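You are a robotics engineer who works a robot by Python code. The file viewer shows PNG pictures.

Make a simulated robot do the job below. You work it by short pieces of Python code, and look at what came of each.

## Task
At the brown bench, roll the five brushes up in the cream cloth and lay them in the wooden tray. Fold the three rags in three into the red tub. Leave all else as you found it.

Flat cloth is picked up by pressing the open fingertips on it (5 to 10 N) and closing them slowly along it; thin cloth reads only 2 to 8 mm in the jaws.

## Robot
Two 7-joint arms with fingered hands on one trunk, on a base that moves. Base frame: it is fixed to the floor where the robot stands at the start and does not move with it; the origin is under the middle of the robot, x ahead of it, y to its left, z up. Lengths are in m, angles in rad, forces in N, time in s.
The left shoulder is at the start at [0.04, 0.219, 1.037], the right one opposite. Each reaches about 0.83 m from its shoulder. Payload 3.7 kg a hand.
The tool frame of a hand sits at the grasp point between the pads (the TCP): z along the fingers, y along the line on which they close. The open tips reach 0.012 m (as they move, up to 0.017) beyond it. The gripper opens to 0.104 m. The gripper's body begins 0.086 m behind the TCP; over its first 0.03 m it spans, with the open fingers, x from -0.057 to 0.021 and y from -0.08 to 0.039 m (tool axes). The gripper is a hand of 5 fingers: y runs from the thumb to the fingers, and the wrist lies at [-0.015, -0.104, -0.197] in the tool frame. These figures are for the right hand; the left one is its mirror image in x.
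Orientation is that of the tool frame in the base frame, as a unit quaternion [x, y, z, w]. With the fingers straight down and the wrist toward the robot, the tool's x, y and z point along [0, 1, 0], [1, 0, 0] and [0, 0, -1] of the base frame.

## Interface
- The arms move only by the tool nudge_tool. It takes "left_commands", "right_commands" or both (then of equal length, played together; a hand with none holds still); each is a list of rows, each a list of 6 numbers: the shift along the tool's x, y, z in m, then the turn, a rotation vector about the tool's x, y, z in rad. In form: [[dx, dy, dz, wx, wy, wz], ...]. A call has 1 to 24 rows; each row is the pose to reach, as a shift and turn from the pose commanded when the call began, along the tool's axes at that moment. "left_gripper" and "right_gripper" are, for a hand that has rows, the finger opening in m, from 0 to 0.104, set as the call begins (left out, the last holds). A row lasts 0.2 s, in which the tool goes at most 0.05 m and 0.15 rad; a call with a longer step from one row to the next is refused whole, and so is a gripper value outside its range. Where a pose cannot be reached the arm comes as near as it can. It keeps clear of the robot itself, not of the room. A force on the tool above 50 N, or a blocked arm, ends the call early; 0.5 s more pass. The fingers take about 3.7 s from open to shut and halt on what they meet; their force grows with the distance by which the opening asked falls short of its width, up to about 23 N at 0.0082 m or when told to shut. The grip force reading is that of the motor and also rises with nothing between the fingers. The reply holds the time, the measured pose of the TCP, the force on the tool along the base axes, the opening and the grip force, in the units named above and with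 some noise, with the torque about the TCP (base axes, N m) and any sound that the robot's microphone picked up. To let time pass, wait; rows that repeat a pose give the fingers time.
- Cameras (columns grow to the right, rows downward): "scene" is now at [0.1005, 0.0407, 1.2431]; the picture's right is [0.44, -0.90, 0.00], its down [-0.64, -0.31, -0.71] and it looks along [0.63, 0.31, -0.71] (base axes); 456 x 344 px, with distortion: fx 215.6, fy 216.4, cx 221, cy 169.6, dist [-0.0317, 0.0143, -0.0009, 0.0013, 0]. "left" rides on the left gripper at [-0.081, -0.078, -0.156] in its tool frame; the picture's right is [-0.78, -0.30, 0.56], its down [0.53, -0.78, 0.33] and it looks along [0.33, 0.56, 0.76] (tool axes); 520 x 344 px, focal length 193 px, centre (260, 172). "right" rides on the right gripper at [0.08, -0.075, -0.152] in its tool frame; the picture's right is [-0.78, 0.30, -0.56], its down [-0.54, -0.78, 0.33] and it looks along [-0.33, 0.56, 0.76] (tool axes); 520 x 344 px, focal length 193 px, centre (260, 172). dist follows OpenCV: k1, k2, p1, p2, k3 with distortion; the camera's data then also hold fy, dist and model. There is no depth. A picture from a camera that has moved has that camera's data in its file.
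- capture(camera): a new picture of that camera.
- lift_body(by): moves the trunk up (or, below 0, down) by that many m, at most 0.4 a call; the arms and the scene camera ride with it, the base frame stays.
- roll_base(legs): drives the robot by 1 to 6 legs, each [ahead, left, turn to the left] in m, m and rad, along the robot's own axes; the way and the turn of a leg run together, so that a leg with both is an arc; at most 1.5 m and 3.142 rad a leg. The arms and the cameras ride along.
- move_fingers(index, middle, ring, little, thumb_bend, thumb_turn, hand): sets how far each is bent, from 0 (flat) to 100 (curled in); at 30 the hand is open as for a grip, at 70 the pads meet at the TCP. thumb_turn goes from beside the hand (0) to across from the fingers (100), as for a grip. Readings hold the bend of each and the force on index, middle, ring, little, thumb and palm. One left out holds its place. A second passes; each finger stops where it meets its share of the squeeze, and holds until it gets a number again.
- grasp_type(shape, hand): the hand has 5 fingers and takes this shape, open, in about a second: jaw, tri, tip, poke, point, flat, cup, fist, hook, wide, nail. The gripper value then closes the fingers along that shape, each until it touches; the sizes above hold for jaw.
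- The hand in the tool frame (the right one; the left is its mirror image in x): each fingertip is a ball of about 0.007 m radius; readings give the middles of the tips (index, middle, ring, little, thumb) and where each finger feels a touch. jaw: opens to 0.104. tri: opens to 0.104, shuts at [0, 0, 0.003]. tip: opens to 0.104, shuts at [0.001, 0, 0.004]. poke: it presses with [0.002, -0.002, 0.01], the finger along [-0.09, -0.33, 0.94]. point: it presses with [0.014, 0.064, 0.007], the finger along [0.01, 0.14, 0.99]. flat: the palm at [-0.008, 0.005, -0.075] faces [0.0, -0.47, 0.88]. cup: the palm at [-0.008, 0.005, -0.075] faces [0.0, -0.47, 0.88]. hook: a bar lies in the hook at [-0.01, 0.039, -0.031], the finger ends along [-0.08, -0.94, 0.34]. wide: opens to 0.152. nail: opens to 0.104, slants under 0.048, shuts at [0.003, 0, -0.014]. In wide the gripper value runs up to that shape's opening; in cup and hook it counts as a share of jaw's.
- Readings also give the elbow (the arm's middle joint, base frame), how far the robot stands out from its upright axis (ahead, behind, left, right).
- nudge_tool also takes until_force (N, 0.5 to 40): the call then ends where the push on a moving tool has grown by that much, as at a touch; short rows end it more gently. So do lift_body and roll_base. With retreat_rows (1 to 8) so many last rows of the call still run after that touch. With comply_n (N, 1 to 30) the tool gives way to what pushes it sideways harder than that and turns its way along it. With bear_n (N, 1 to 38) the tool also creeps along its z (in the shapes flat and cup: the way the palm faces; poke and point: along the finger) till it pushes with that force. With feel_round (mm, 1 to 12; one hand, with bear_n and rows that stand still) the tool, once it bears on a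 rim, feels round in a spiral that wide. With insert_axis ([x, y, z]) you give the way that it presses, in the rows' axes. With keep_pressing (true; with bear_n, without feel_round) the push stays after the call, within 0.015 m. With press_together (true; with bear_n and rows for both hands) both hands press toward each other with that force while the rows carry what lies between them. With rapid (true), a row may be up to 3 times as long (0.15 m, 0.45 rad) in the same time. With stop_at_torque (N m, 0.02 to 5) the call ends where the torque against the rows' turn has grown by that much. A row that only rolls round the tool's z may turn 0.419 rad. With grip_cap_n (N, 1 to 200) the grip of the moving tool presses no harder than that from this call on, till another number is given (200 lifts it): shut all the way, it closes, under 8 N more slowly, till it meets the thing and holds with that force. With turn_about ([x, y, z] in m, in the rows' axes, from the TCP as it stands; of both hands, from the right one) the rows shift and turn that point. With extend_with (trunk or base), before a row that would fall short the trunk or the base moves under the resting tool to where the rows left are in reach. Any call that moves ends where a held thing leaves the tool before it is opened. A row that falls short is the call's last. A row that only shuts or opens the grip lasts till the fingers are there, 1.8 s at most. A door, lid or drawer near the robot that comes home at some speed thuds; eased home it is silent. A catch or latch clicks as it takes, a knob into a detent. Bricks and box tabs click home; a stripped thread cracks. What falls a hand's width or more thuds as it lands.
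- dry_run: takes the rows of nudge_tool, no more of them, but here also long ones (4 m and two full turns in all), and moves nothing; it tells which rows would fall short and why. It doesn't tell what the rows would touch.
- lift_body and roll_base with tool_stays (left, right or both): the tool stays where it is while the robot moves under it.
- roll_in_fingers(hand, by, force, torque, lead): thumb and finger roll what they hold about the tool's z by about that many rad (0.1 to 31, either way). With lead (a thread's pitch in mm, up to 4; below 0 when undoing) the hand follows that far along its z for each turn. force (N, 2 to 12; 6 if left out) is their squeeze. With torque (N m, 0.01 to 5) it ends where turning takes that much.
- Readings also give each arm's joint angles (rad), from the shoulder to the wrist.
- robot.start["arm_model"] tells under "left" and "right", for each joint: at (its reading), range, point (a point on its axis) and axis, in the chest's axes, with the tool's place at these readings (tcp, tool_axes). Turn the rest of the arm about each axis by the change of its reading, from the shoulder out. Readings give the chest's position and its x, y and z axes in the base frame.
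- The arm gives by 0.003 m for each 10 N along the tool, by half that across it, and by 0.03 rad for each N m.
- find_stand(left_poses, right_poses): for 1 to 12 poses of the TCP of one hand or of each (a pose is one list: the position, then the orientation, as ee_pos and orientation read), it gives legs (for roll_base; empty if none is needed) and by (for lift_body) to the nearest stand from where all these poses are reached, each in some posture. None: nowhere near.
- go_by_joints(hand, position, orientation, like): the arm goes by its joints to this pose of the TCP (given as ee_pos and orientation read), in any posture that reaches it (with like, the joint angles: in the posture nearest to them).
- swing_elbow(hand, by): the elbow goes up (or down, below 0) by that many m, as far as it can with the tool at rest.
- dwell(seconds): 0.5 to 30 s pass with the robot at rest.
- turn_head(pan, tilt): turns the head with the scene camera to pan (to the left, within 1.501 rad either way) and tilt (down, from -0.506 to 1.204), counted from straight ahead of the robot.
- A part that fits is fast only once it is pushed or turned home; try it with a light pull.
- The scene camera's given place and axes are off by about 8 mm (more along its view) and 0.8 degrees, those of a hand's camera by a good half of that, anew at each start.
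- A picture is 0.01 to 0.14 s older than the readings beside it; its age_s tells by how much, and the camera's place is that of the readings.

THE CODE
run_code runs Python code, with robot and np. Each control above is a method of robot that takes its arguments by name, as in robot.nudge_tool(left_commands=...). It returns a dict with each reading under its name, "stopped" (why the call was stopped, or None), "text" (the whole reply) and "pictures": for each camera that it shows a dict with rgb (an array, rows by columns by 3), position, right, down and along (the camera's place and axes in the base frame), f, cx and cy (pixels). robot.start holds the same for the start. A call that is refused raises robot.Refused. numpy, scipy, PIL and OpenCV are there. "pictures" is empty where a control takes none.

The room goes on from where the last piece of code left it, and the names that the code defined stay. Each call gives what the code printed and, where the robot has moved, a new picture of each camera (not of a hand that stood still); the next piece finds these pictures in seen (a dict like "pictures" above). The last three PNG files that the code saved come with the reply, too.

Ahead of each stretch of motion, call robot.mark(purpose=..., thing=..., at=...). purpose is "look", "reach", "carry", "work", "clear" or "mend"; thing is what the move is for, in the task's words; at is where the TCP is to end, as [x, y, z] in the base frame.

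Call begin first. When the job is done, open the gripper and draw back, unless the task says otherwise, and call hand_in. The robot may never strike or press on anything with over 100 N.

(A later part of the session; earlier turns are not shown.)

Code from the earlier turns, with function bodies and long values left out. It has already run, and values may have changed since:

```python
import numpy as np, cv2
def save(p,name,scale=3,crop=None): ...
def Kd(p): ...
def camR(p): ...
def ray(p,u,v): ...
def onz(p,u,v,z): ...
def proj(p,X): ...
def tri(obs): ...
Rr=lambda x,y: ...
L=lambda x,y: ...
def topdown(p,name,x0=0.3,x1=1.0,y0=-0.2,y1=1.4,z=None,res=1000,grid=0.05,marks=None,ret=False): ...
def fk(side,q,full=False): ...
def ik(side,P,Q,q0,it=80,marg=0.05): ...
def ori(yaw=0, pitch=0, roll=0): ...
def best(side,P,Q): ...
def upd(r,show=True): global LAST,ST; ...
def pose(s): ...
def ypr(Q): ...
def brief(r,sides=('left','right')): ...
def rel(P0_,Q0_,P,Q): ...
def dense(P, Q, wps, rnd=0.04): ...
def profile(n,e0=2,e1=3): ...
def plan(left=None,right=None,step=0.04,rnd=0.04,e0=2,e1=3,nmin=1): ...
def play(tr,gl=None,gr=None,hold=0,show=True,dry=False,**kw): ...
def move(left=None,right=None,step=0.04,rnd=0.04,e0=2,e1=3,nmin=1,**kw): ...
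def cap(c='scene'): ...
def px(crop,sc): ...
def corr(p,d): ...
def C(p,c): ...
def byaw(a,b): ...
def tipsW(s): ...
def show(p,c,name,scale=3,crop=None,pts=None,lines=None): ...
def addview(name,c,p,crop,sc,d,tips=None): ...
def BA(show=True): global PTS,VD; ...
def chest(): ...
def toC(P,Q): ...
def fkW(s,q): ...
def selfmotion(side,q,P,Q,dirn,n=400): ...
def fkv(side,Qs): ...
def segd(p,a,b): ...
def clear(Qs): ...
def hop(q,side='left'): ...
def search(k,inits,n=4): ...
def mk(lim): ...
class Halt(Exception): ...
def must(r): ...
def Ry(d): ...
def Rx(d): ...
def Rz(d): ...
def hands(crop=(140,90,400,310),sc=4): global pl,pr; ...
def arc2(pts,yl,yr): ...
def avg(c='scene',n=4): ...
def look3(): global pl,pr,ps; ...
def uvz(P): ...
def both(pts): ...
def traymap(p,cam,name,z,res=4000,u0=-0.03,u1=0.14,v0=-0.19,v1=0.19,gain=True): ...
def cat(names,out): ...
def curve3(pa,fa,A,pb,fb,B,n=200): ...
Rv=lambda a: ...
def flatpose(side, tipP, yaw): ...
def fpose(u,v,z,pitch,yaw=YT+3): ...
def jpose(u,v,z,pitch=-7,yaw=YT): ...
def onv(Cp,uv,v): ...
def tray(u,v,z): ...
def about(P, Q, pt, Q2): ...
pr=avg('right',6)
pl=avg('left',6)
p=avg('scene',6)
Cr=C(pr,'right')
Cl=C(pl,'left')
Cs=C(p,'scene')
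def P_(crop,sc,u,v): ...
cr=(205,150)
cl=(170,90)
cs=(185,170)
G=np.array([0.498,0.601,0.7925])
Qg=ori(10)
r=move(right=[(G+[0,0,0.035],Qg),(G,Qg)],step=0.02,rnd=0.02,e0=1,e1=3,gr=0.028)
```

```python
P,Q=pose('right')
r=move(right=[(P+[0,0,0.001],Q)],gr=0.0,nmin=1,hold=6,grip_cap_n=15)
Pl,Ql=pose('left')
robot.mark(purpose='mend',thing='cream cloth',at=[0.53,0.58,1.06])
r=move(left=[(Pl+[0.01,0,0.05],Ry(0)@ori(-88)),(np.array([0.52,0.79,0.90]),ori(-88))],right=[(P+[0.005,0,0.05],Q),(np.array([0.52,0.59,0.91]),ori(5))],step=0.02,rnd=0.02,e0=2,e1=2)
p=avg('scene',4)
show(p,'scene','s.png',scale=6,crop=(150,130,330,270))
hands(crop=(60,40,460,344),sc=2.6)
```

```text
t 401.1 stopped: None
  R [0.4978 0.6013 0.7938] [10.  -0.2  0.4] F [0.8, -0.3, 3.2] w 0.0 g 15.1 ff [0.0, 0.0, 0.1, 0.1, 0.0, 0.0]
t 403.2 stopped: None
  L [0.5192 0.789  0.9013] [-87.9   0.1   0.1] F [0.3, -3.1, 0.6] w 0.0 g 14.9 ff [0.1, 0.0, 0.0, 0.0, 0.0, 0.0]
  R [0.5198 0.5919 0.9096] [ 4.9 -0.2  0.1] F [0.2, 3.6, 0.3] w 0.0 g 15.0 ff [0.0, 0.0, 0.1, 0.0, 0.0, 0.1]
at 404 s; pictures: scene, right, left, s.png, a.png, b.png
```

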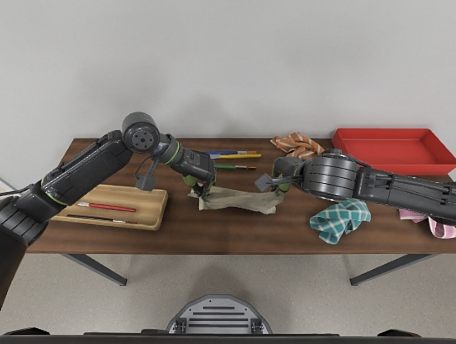

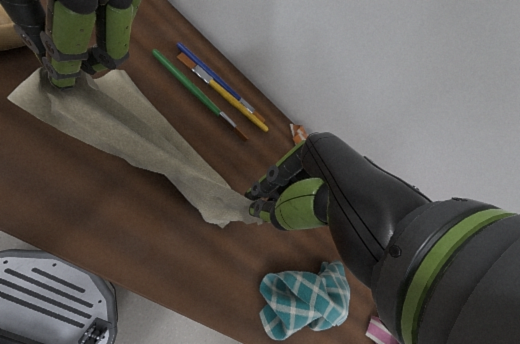

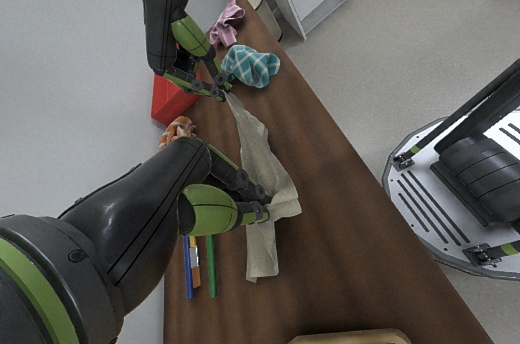

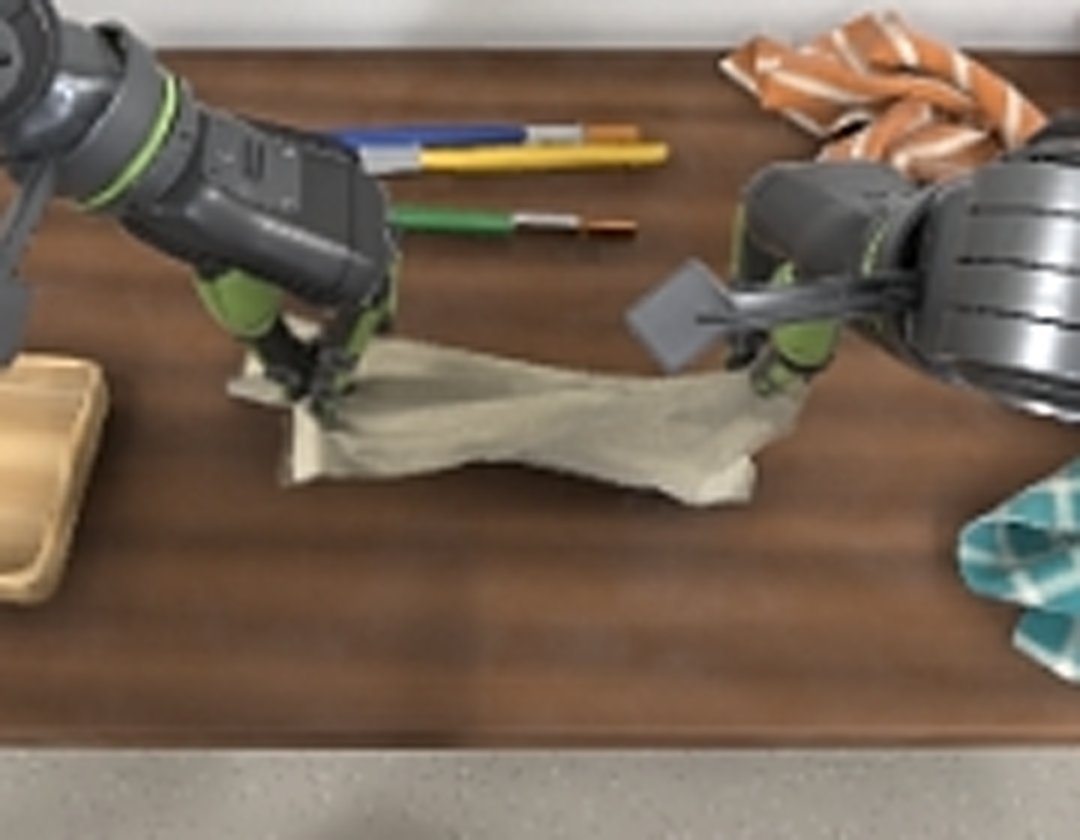

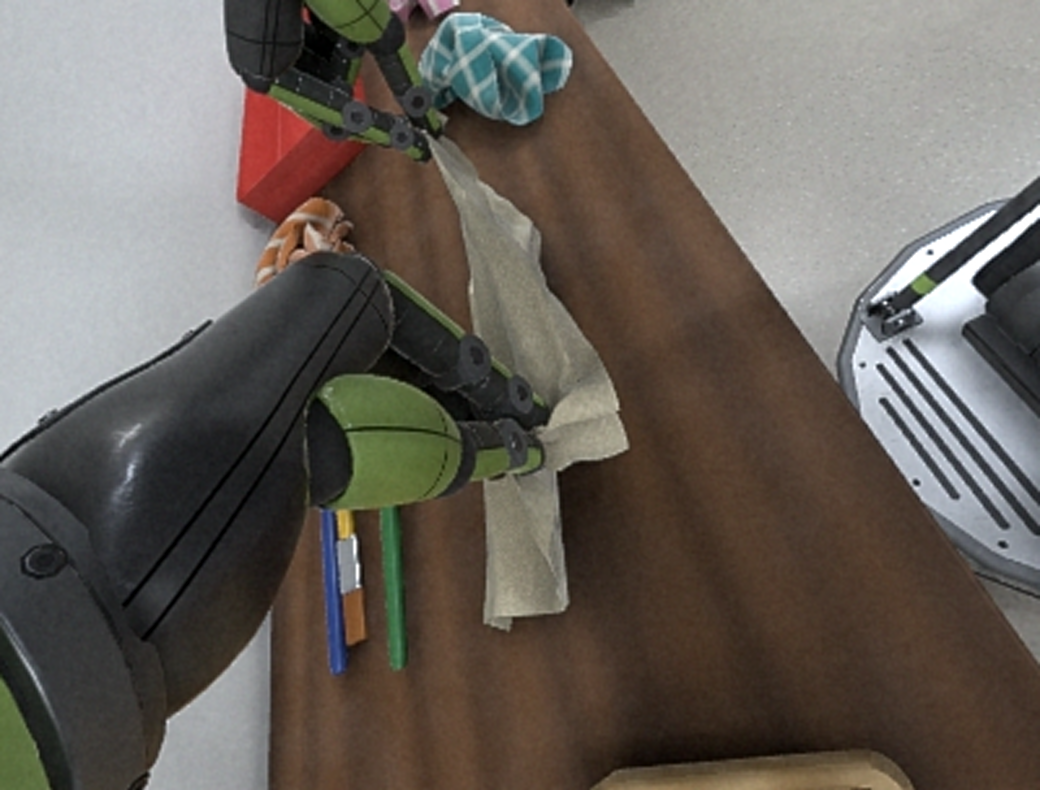

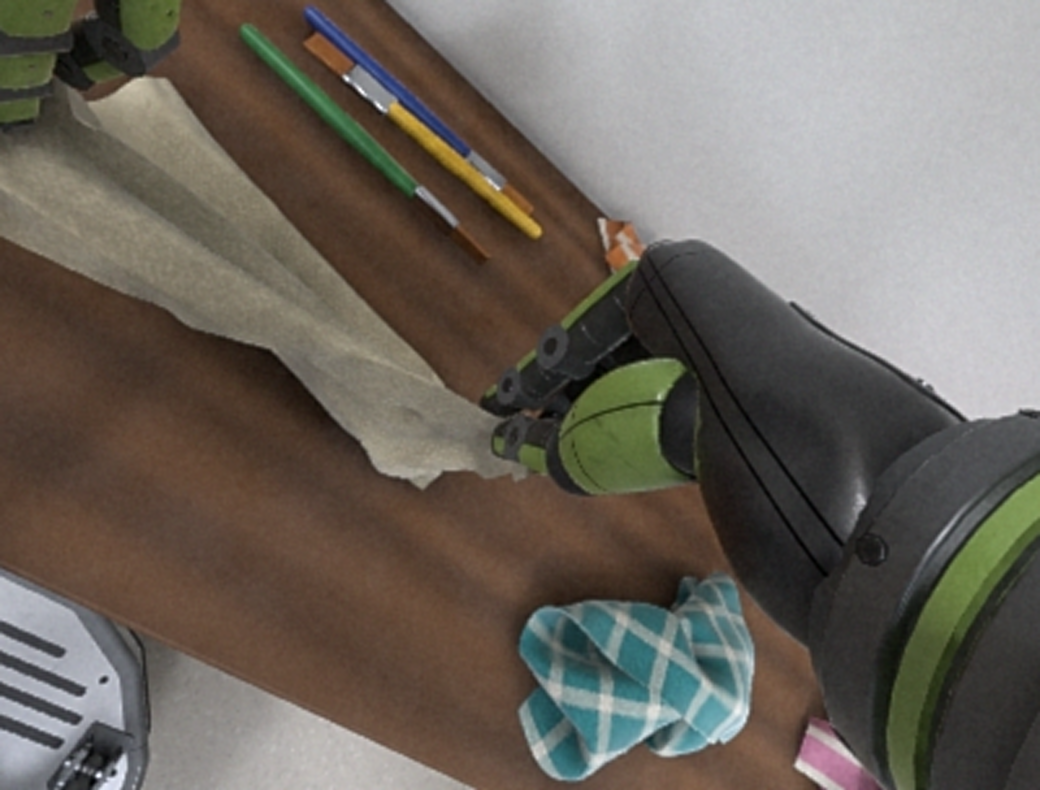

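```python
pr=avg('right',6); pl=avg('left',6); p=avg('scene',6)
Cr=C(pr,'right');Cl=C(pl,'left');Cs=C(p,'scene')
show(pr,'right','a.png',scale=7,crop=(130,130,290,250))
show(pl,'left','b.png',scale=5.5,crop=(190,70,320,290))
show(p,'scene','c.png',scale=10,crop=(180,170,295,230))
```

```text
at 404 s; pictures: a.png, b.png, c.png
```

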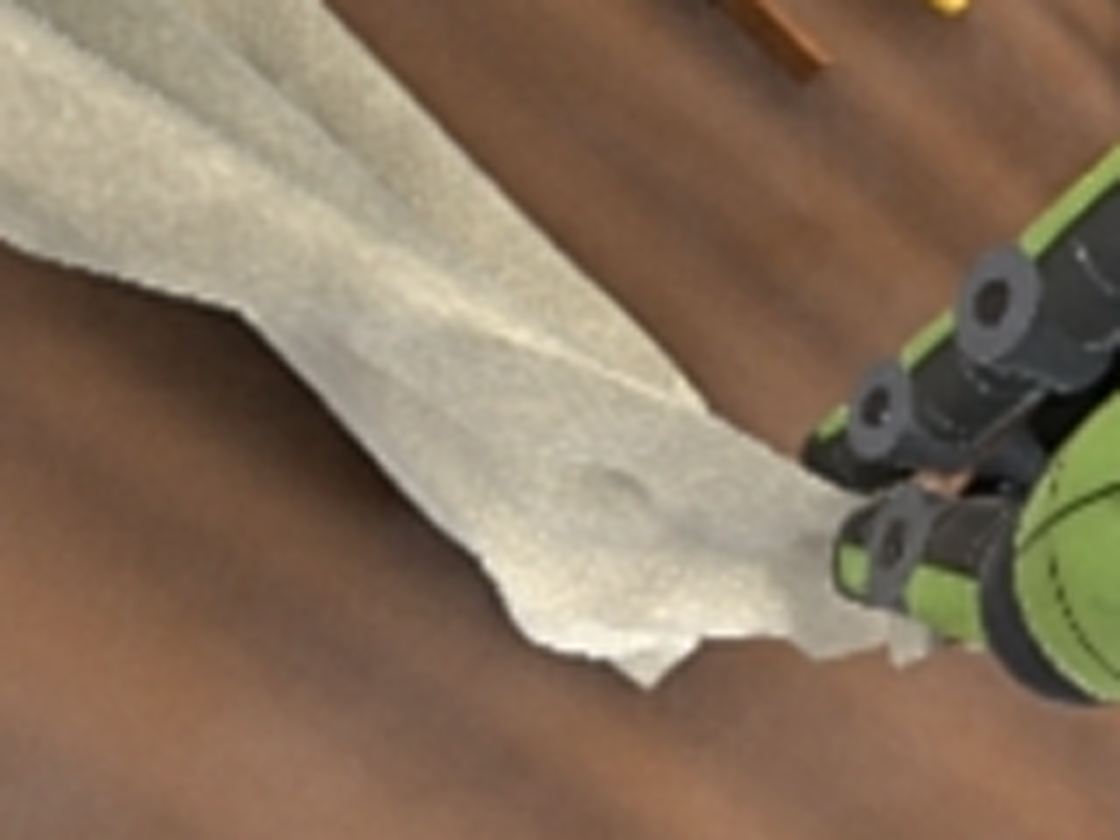

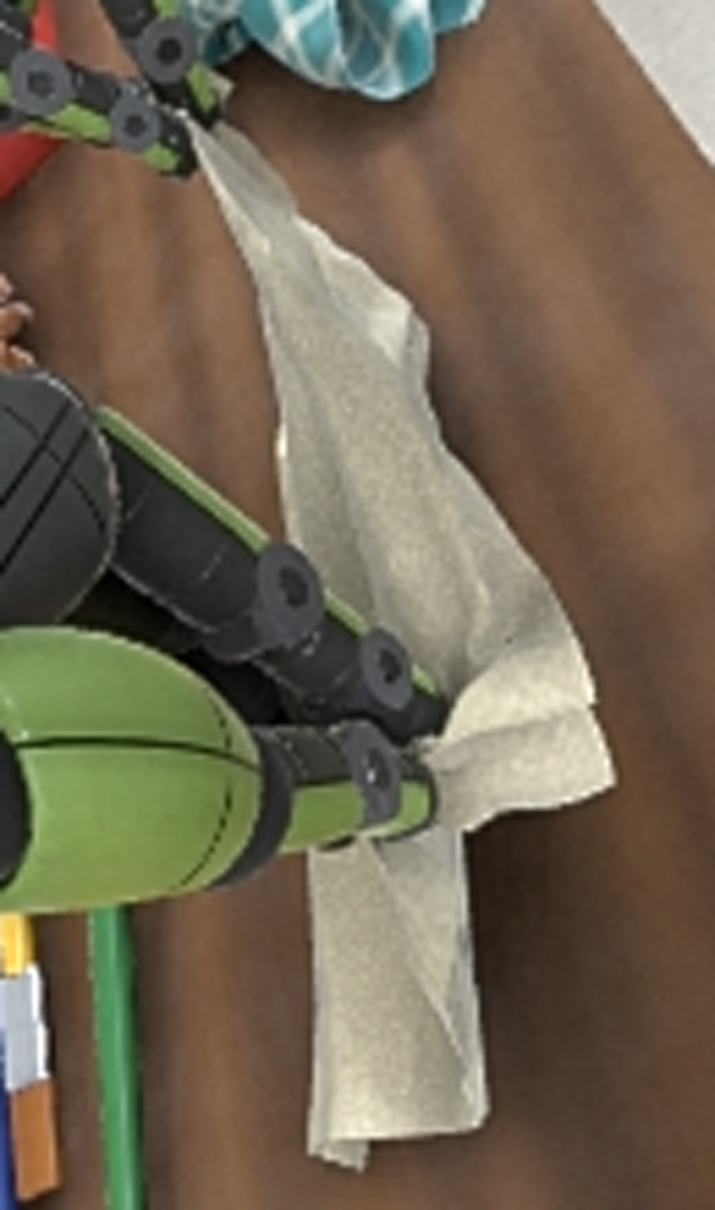

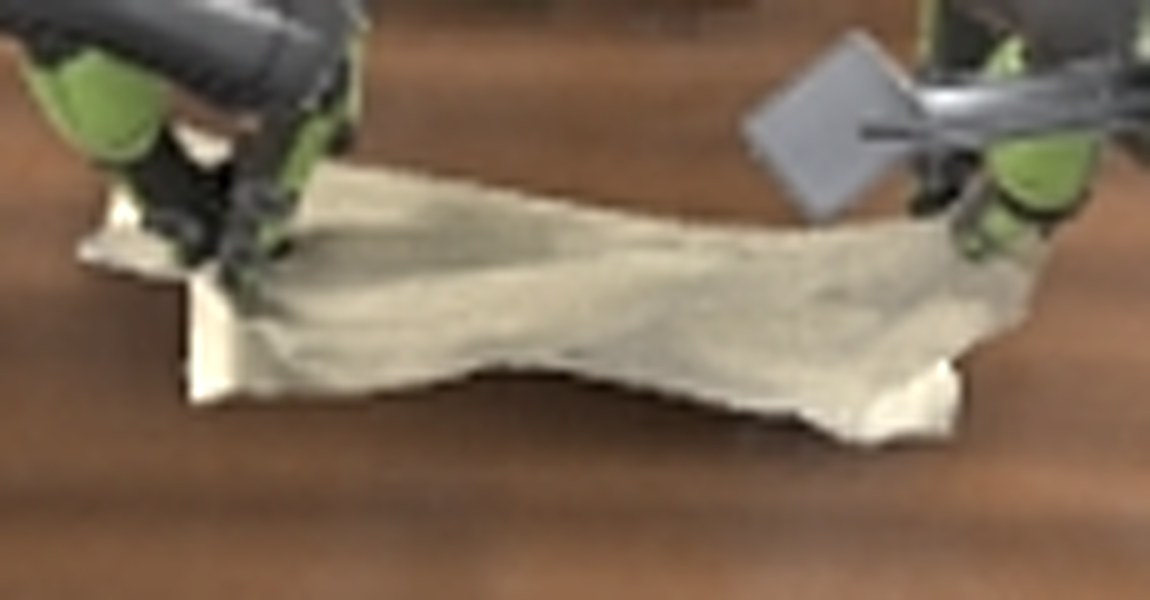

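```python
r=move(left=[(np.array([0.56,0.785,1.055]),Ry(35)@ori(-88))],right=[(np.array([0.56,0.597,1.07]),ori(5))],step=0.025,e0=2,e1=3)
p=avg('scene',4)
show(p,'scene','s.png',scale=6,crop=(140,90,330,260))
hands(crop=(60,40,460,344),sc=2.6)
```

```text
t 406.4 stopped: None
  L [0.5593 0.7852 1.0539] [-87.4  -1.5 -34.5] F [-0.5, 1.4, 0.3] w 0.0 g 6.7 ff [0.1, 0.0, 0.1, 0.0, 0.0, 0.0]
  R [0.5598 0.5964 1.0698] [ 5.2  0.1 -0.1] F [1.0, -0.1, 0.6] w 0.0 g 15.4 ff [0.0, 0.0, 0.0, 0.0, 0.0, 0.1]
at 408 s; pictures: scene, right, left, s.png, a.png, b.png
```

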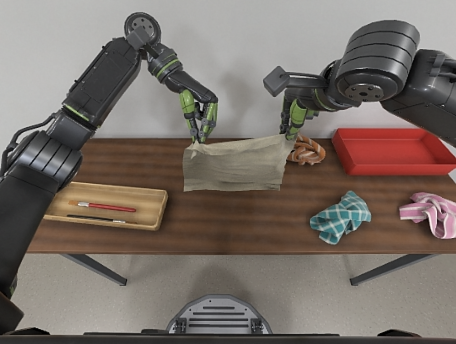

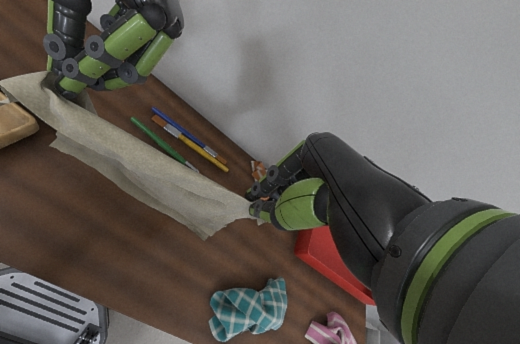

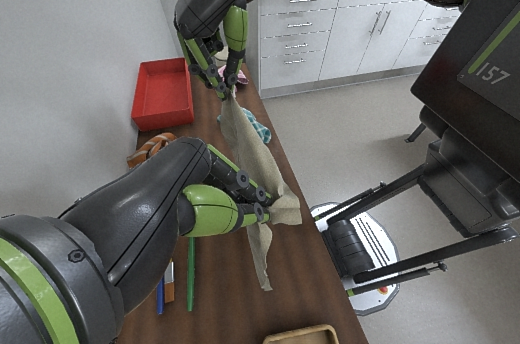

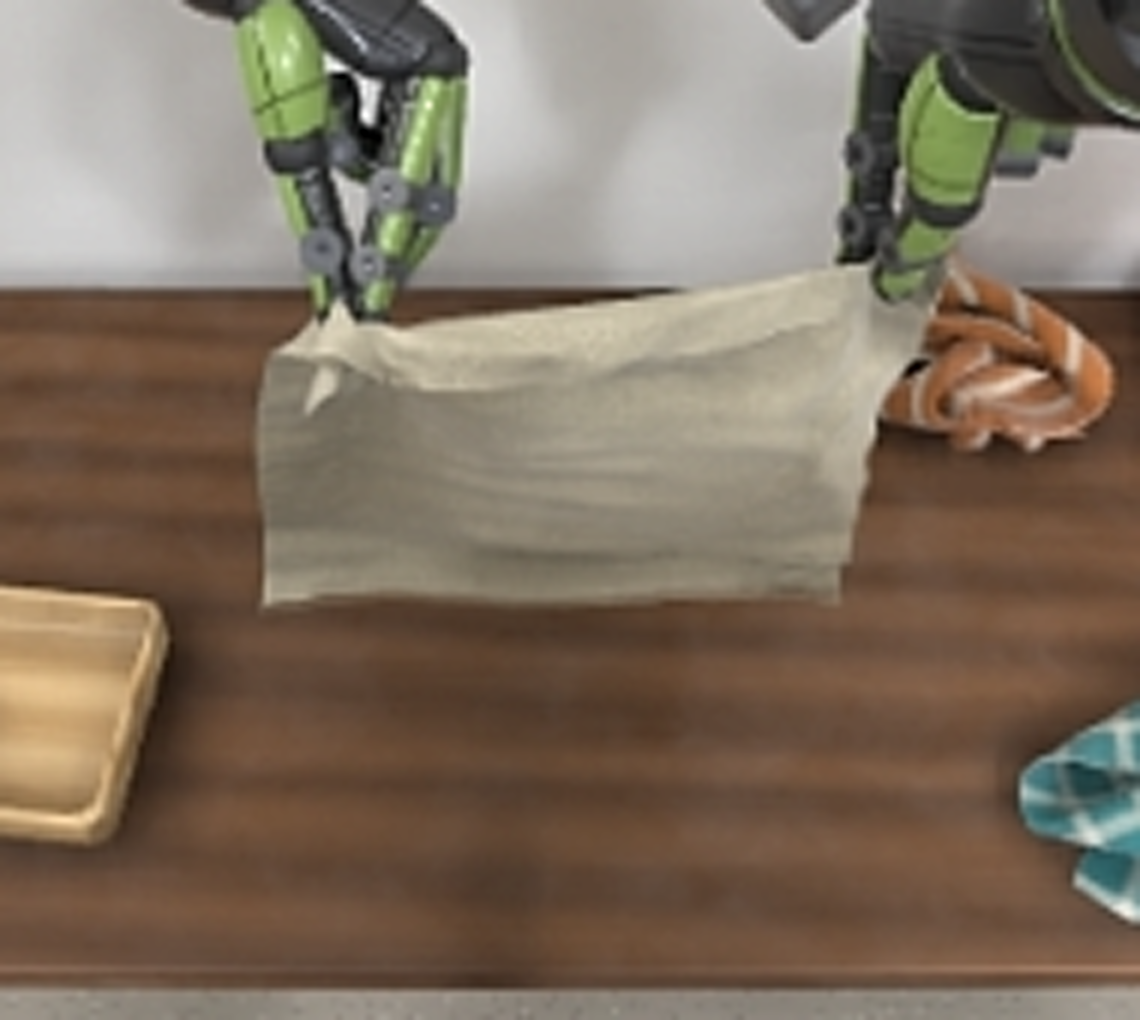

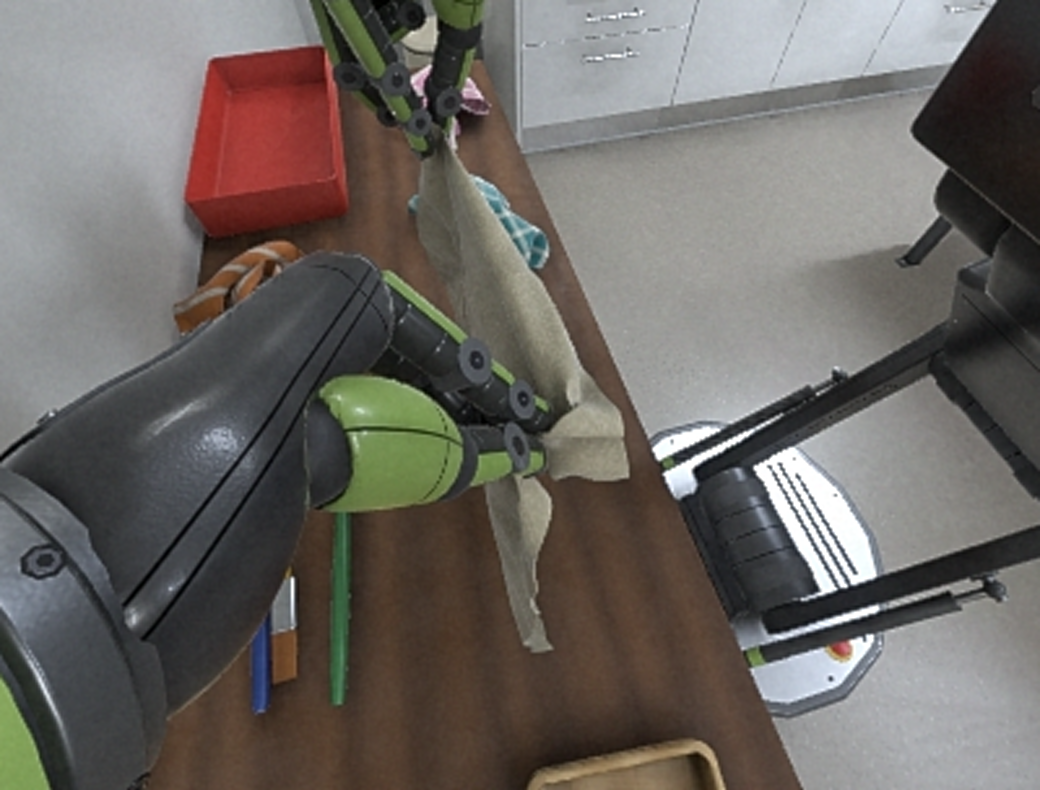

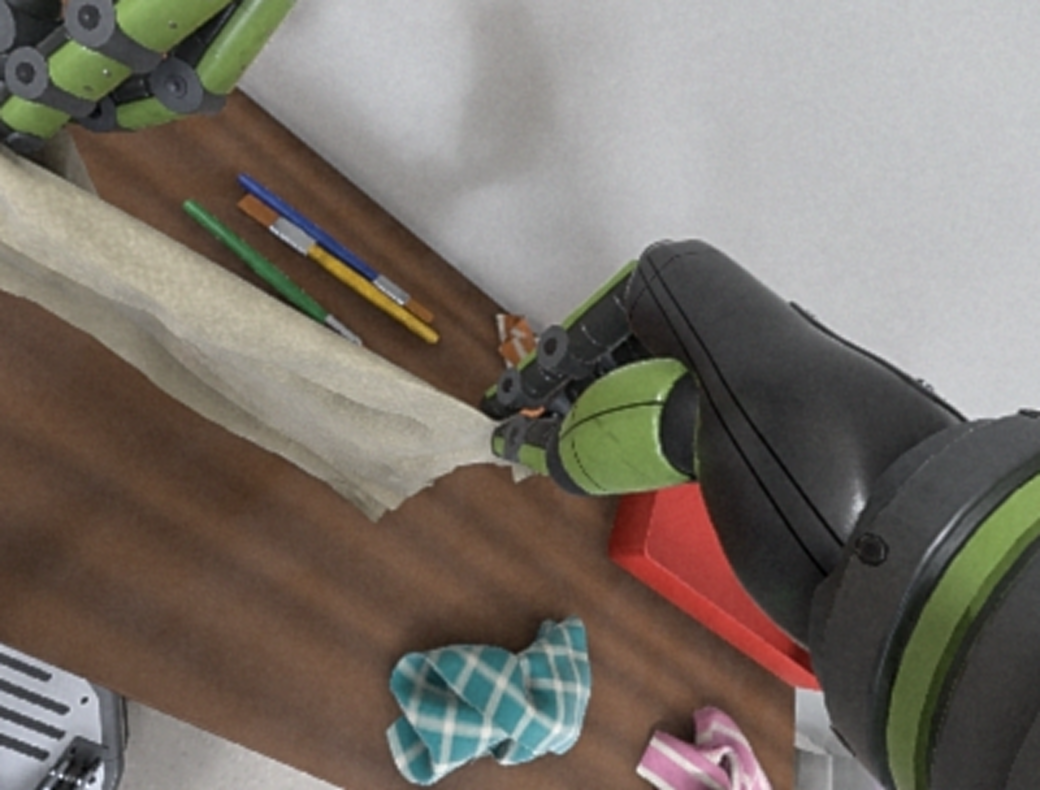

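```python
pr=avg('right',4); pl=avg('left',4); p=avg('scene',4)
Cr=C(pr,'right');Cl=C(pl,'left');Cs=C(p,'scene')
print(tri([(Cs,183.7,190.3),(Cl,270.3,289.5)]))
print(tri([(Cs,279.2,189.5),(Cr,204.1,239.5)]))
print('near-left corner',tri([(Cs,140+308/6-.5,90+413/6-.5),(Cl,60+628/2.6-.5,40+478/2.6-.5)]))
print('right corner',tri([(Cs,140+935/6-.5,90+300/6-.5),(Cr,60+517/2.6-.5,40+482/2.6-.5)]))
print('left edge',tri([(Cs,140+268/6-.5,90+360/6-.5),(Cl,60+548/2.6-.5,40+510/2.6-.5)]))
```

```text
(array([0.5547, 0.8473, 0.8499]), [0.0009, 0.0009])
(array([0.5465, 0.5759, 0.8664]), [0.0013, 0.0013])
near-left corner (array([0.5158, 0.8052, 1.0349]), [0.0008, 0.0008])
right corner (array([0.5395, 0.5885, 1.0671]), [0.0004, 0.0004])
left edge (array([0.5469, 0.8155, 1.0334]), [0.0069, 0.0069])
at 408 s; pictures: none, as the robot has not moved
```

```python
pts=[(0.685,1.005,20),(0.678,0.987,20),(0.652,0.968,22),(0.612,0.935,22),(0.555,0.88,20),(0.508,0.835,12),(0.472,0.803,3)]
L=[(np.array([x,0.787,z]),Ry(t)@ori(-88)) for x,z,t in pts]
R=[(np.array([x+0.004,0.598,z-0.004]),ori(3)) for x,z,t in pts]
tr=plan(left=L[:1],right=R[:1],step=0.03)
print(play(tr,dry=True))
```

```text
7 rows; dry: every row is in reach
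left fingertips at the last pose, as now bent (base frame): [[0.672, 0.783, 1.004], [0.693, 0.791, 0.998], [0.731, 0.793, 1.058], [0.743, 0.794, 1.057], [0.68, 0.795, 1.001]]
right fingertips at the last pose, as now bent (base frame): [[0.691, 0.607, 0.997], [0.69, 0.584, 0.998], [0.686, 0.572, 1.067], [0.684, 0.56, 1.071], [0.683, 0.597, 0.997]]
{'stopped': None, 'text': 'every row is in reach\nleft fingertips at the last pose, as now bent (base frame): [[0.672, 0.783, 1.004], [0.693, 0.791, 0.998], [0.731, 0.793, 1.058], [0.743, 0.794, 1.057], [0.68, 0.795, 1.001]]\nright fingertips at the last pose, as now bent (base frame): [[0.691, 0.607, 0.997], [0.69, 0.584, 0.998], [0.686, 0.572, 1.067], [0.684, 0.56, 1.071], [0.683, 0.597, 0.997]]', 'every row is in reach': '', 'left fingertips at the last pose, as now bent (base frame)': [[0.672, 0.783, 1.004], [0.693, 0.791, 0.998], [0.731, 0.793, 1.058], [0.743, 0.794, 1.057], [0.68, 0.795, 1.001]], 'right fingertips at the last pose, as now bent (base frame)': [[0.691, 0.607, 0.997], [0.69, 0.584, 0.998], [0.686, 0.572, 1.067], [0.684, 0.56, 1.071], [0.683, 0.597, 0.997]], 'pictures': {}}
at 408 s; pictures: scene
```

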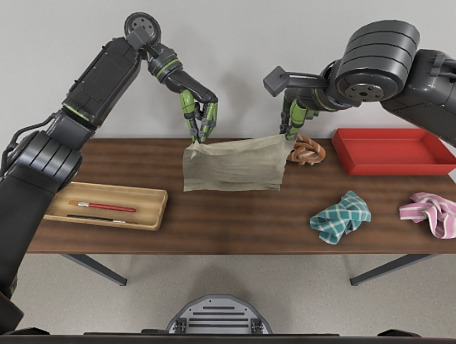

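```python
robot.mark(purpose='mend',thing='cream cloth',at=[0.472,0.787,0.803])
must(move(left=L[:1],right=R[:1],step=0.025,e0=2,e1=3))
r=move(left=L[1:],right=R[1:],step=0.018,rnd=0.015,e0=1,e1=2)
p=avg('scene',4);Cs=C(p,'scene')
topdown(Cs,'t.png',0.38,0.85,0.45,1.0,z=0.782,res=2000)
hands(crop=(60,40,460,344),sc=2.6)
```

```text
t 410.1 stopped: None
  L [0.6862 0.787  1.0044] [-88.   -0.7 -20.3] F [-0.2, 1.1, 0.3] w 0.0 g 6.8 ff [0.0, 0.0, 0.1, 0.0, 0.0, 0.0]
  R [0.6888 0.5974 1.0009] [ 2.8  0.2 -0.2] F [0.6, 0.1, 0.6] w 0.0 g 14.8 ff [0.0, 0.0, 0.0, 0.0, 0.0, 0.0]
t 414.3 stopped: None
  L [0.4705 0.7868 0.8029] [-88.1  -0.   -2.9] F [0.2, 0.5, 0.5] w 0.0 g 6.7 ff [0.0, 0.0, 0.0, 0.0, 0.0, 0.1]
  R [0.4756 0.5978 0.8002] [ 2.9 -0.   0. ] F [0.7, 0.0, 0.4] w 0.0 g 15.2 ff [0.1, 0.0, 0.0, 0.0, 0.1, 0.0]
at 414 s; pictures: scene, right, left, t.png, a.png, b.png
```

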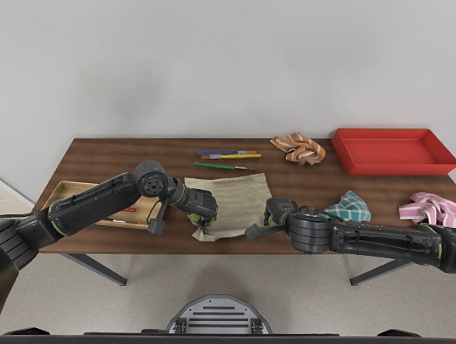

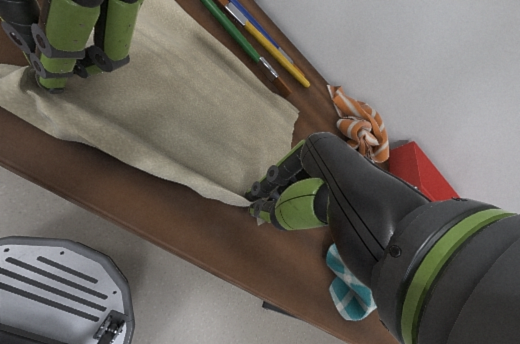

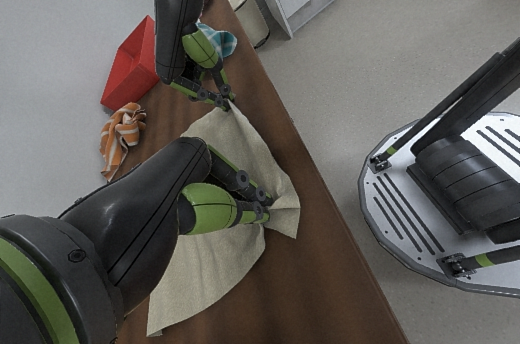

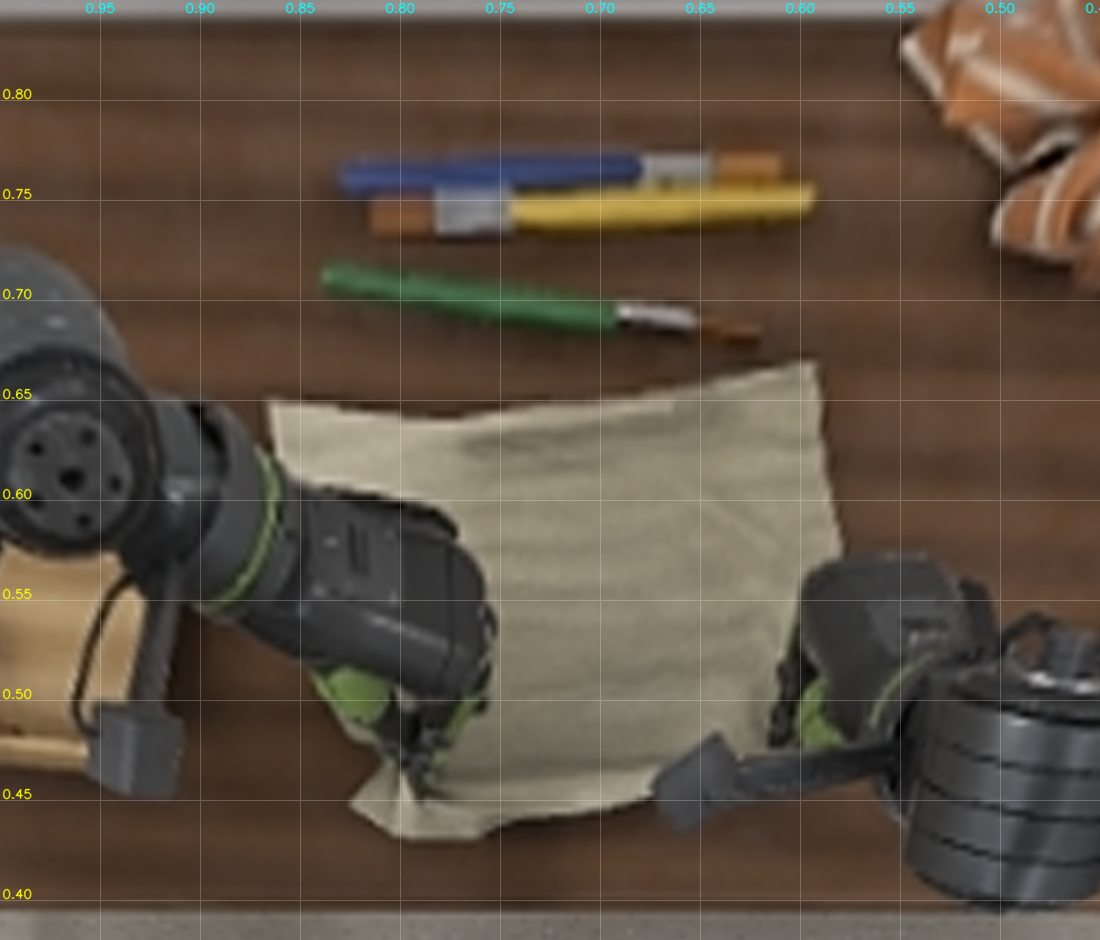

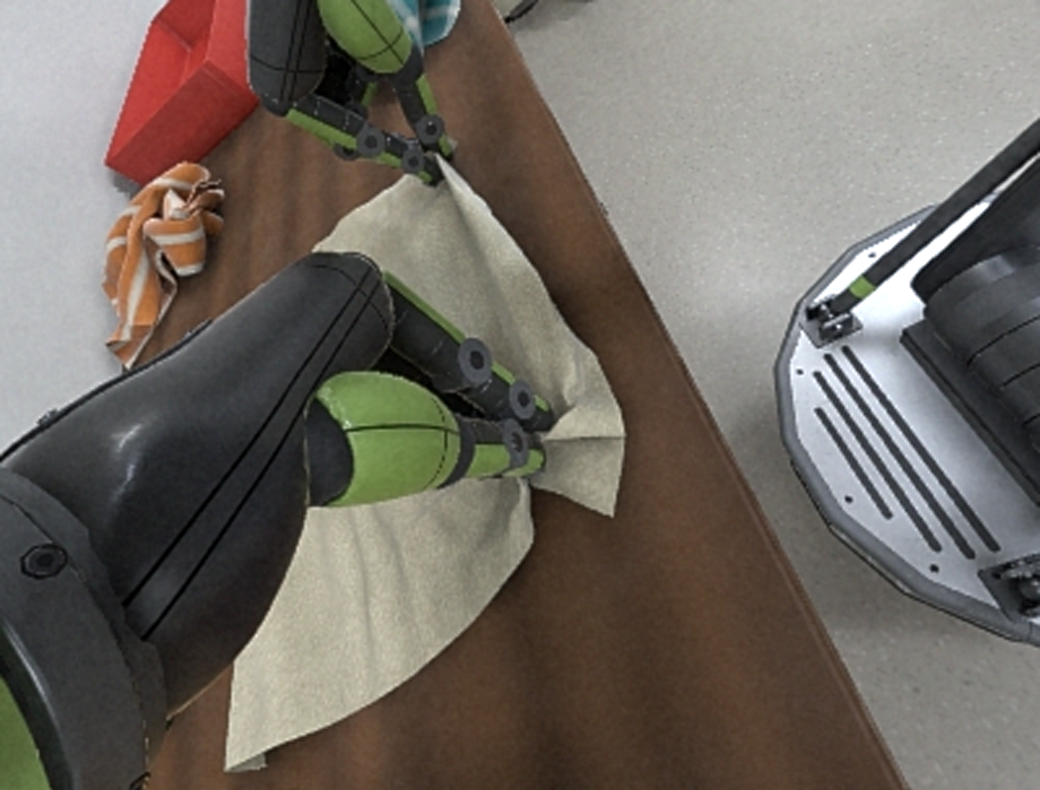

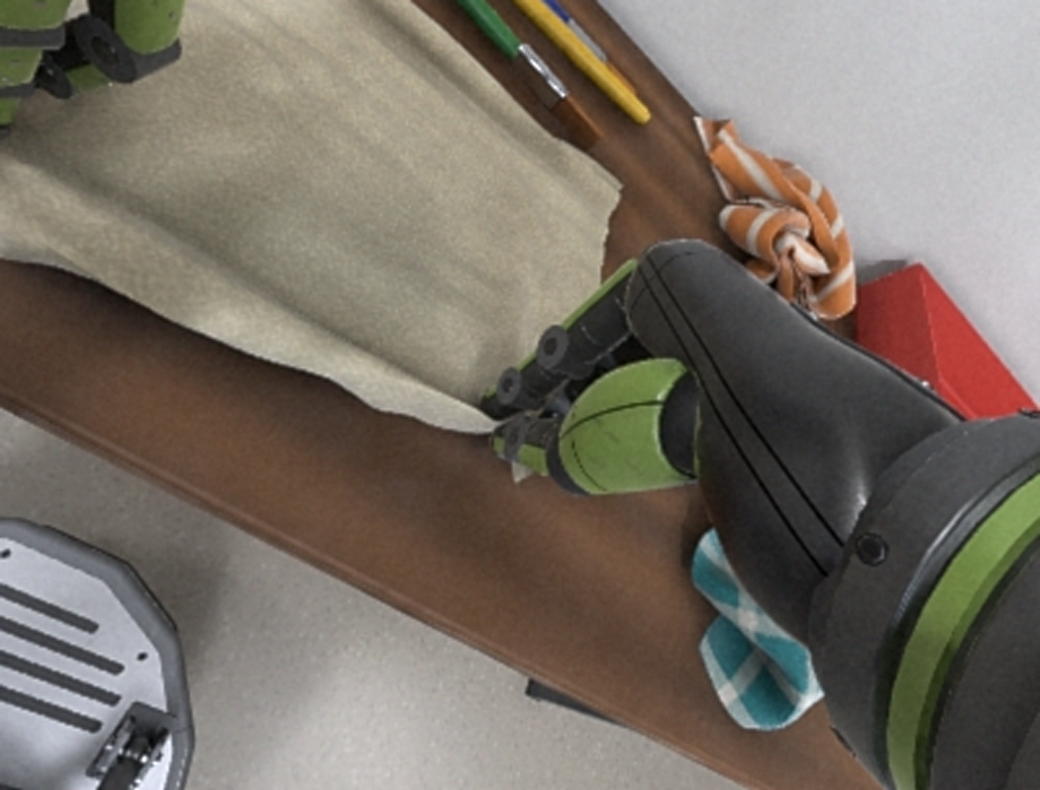

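```python
Pl,Ql=pose('left');Pr,Qr=pose('right')
Ql=ori(-88)
r=move(left=[(np.array([0.470,0.787,0.7955]),Ql)],right=[(np.array([0.474,0.598,0.7925]),Qr)],step=0.005,e0=0,e1=1)
ds=[.003,.006,.009,.012,.015,.017,.018,.018]
rows=[[0,-d,0,0,0,0] for d in ds]
r=upd(robot.nudge_tool(left_commands=rows,right_commands=rows,left_gripper=0.036,right_gripper=0.036,bear_n=2))
hands(crop=(140,90,400,310),sc=4)
```

```text
t 415.5 stopped: None
  L [0.4702 0.7879 0.7958] [-87.9   0.1  -0.1] F [0.1, 0.3, 0.7] w 0.0 g 6.9 ff [0.0, 0.0, 0.1, 0.0, 0.0, 0.1]
  R [0.4748 0.5982 0.7948] [ 2.8  0.2 -0. ] F [0.6, 0.4, 6.0] w 0.0 g 14.8 ff [0.1, 0.0, 0.0, 0.0, 0.1, 0.1]
t 417.6 stopped: None
  L [0.4697 0.8059 0.7939] [-87.9   0.2  -0.1] F [0.3, 0.3, 1.4] w 0.0372 g 0.0 ff [0.0, 0.1, 0.0, 0.0, 0.0, 0.0]
  R [0.4558 0.597  0.7934] [ 2.8 -0.   0. ] F [1.0, -0.2, 1.2] w 0.0378 g 0.1 ff [0.0, 0.1, 0.1, 0.0, 0.1, 0.0]
at 418 s; pictures: scene, right, left, a.png, b.png
```

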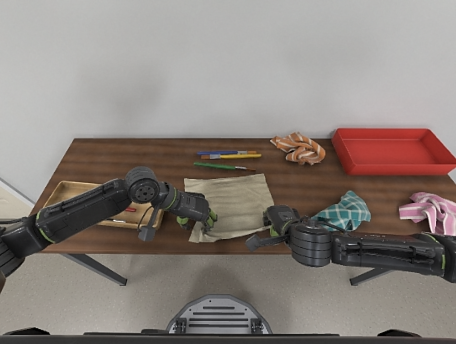

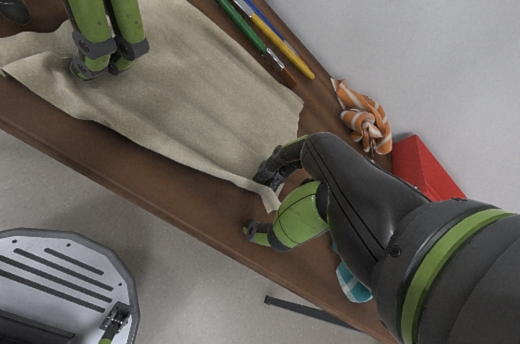

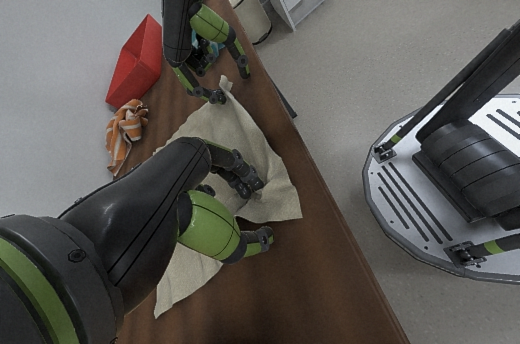

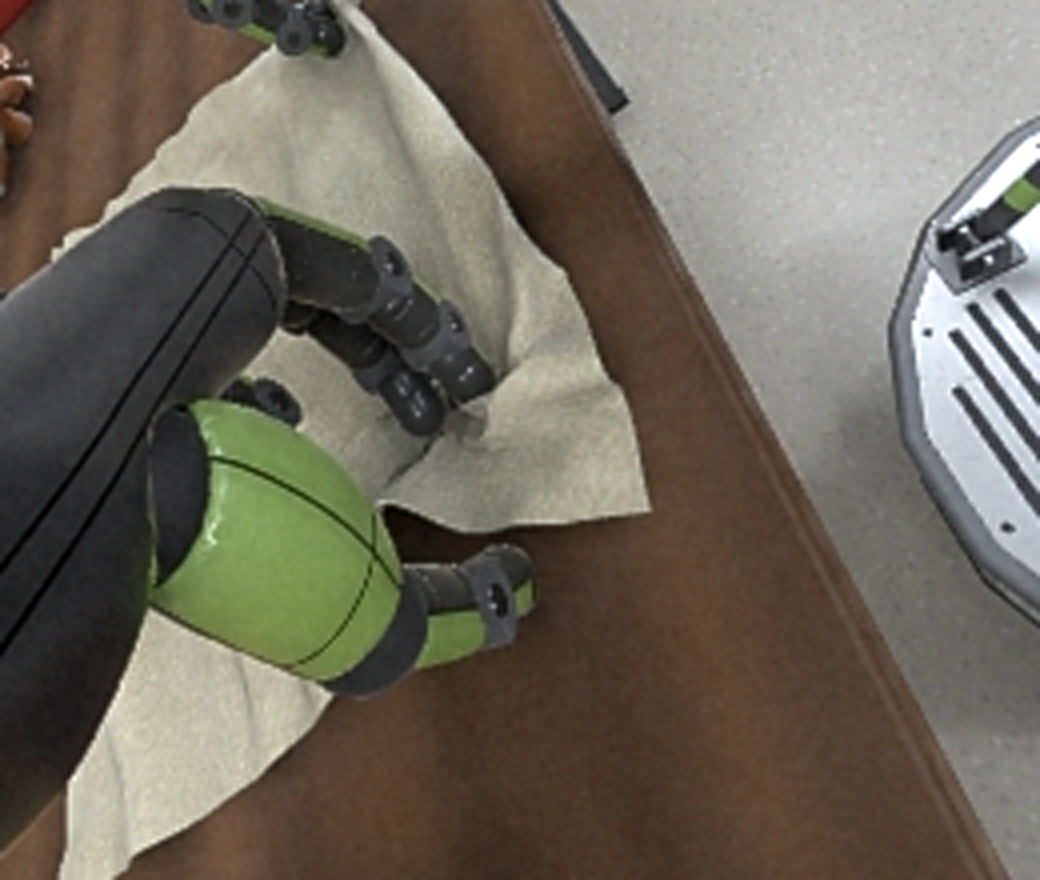

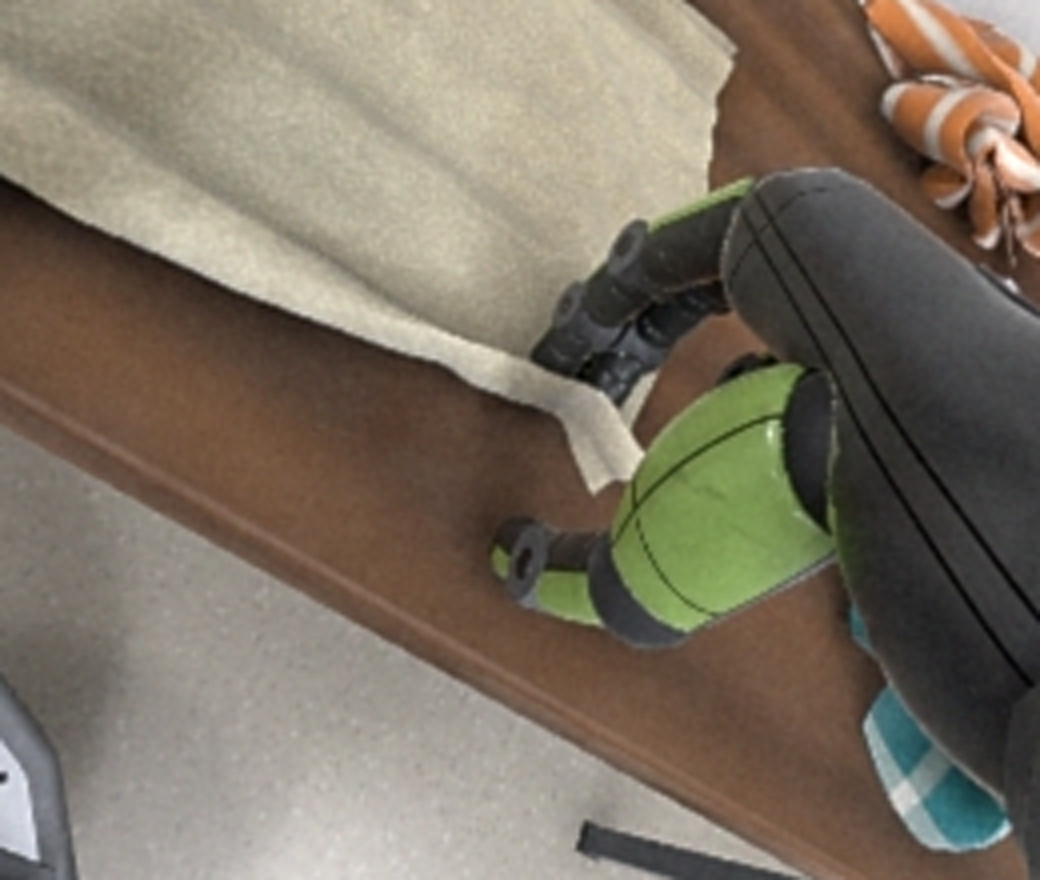

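```python
Pl,Ql=pose('left');Pr,Qr=pose('right')
robot.mark(purpose='mend',thing='red brush',at=[0.526,1.09,0.88])
r=move(left=[(Pl+[0.002,-0.002,0.05],Ql),(np.array([0.49,0.92,0.91]),ori(-55)),(np.array([0.526,1.09,0.885]),ori(-7))],
       right=[(Pr+[0.006,0,0.05],Qr),(np.array([0.52,0.56,0.90]),Qr),(np.array([0.62,0.53,0.92]),ori(0))],step=0.035,rnd=0.03)
p=avg('scene',4);Cs=C(p,'scene')
topdown(Cs,'t.png',0.38,0.85,0.5,1.3,z=0.782,res=1500)
pr=avg('right',3);pl=avg('left',3)
show(pr,'right','b.png',scale=2.2);show(pl,'left','a.png',scale=2.2)
```

```text
t 422.3 stopped: None
  L [0.526  1.0887 0.8853] [-6.9 -0.   0.3] F [0.2, 0.3, 0.2] w 0.0372 g 0.1 ff [0.1, 0.0, 0.1, 0.0, 0.0, 0.0]
  R [0.6206 0.5314 0.9186] [ 0.3 -0.1 -0.1] F [0.7, 0.0, 0.5] w 0.0376 g 0.0 ff [0.1, 0.0, 0.1, 0.1, 0.0, 0.0]
at 422 s; pictures: scene, right, left, t.png, b.png, a.png
```

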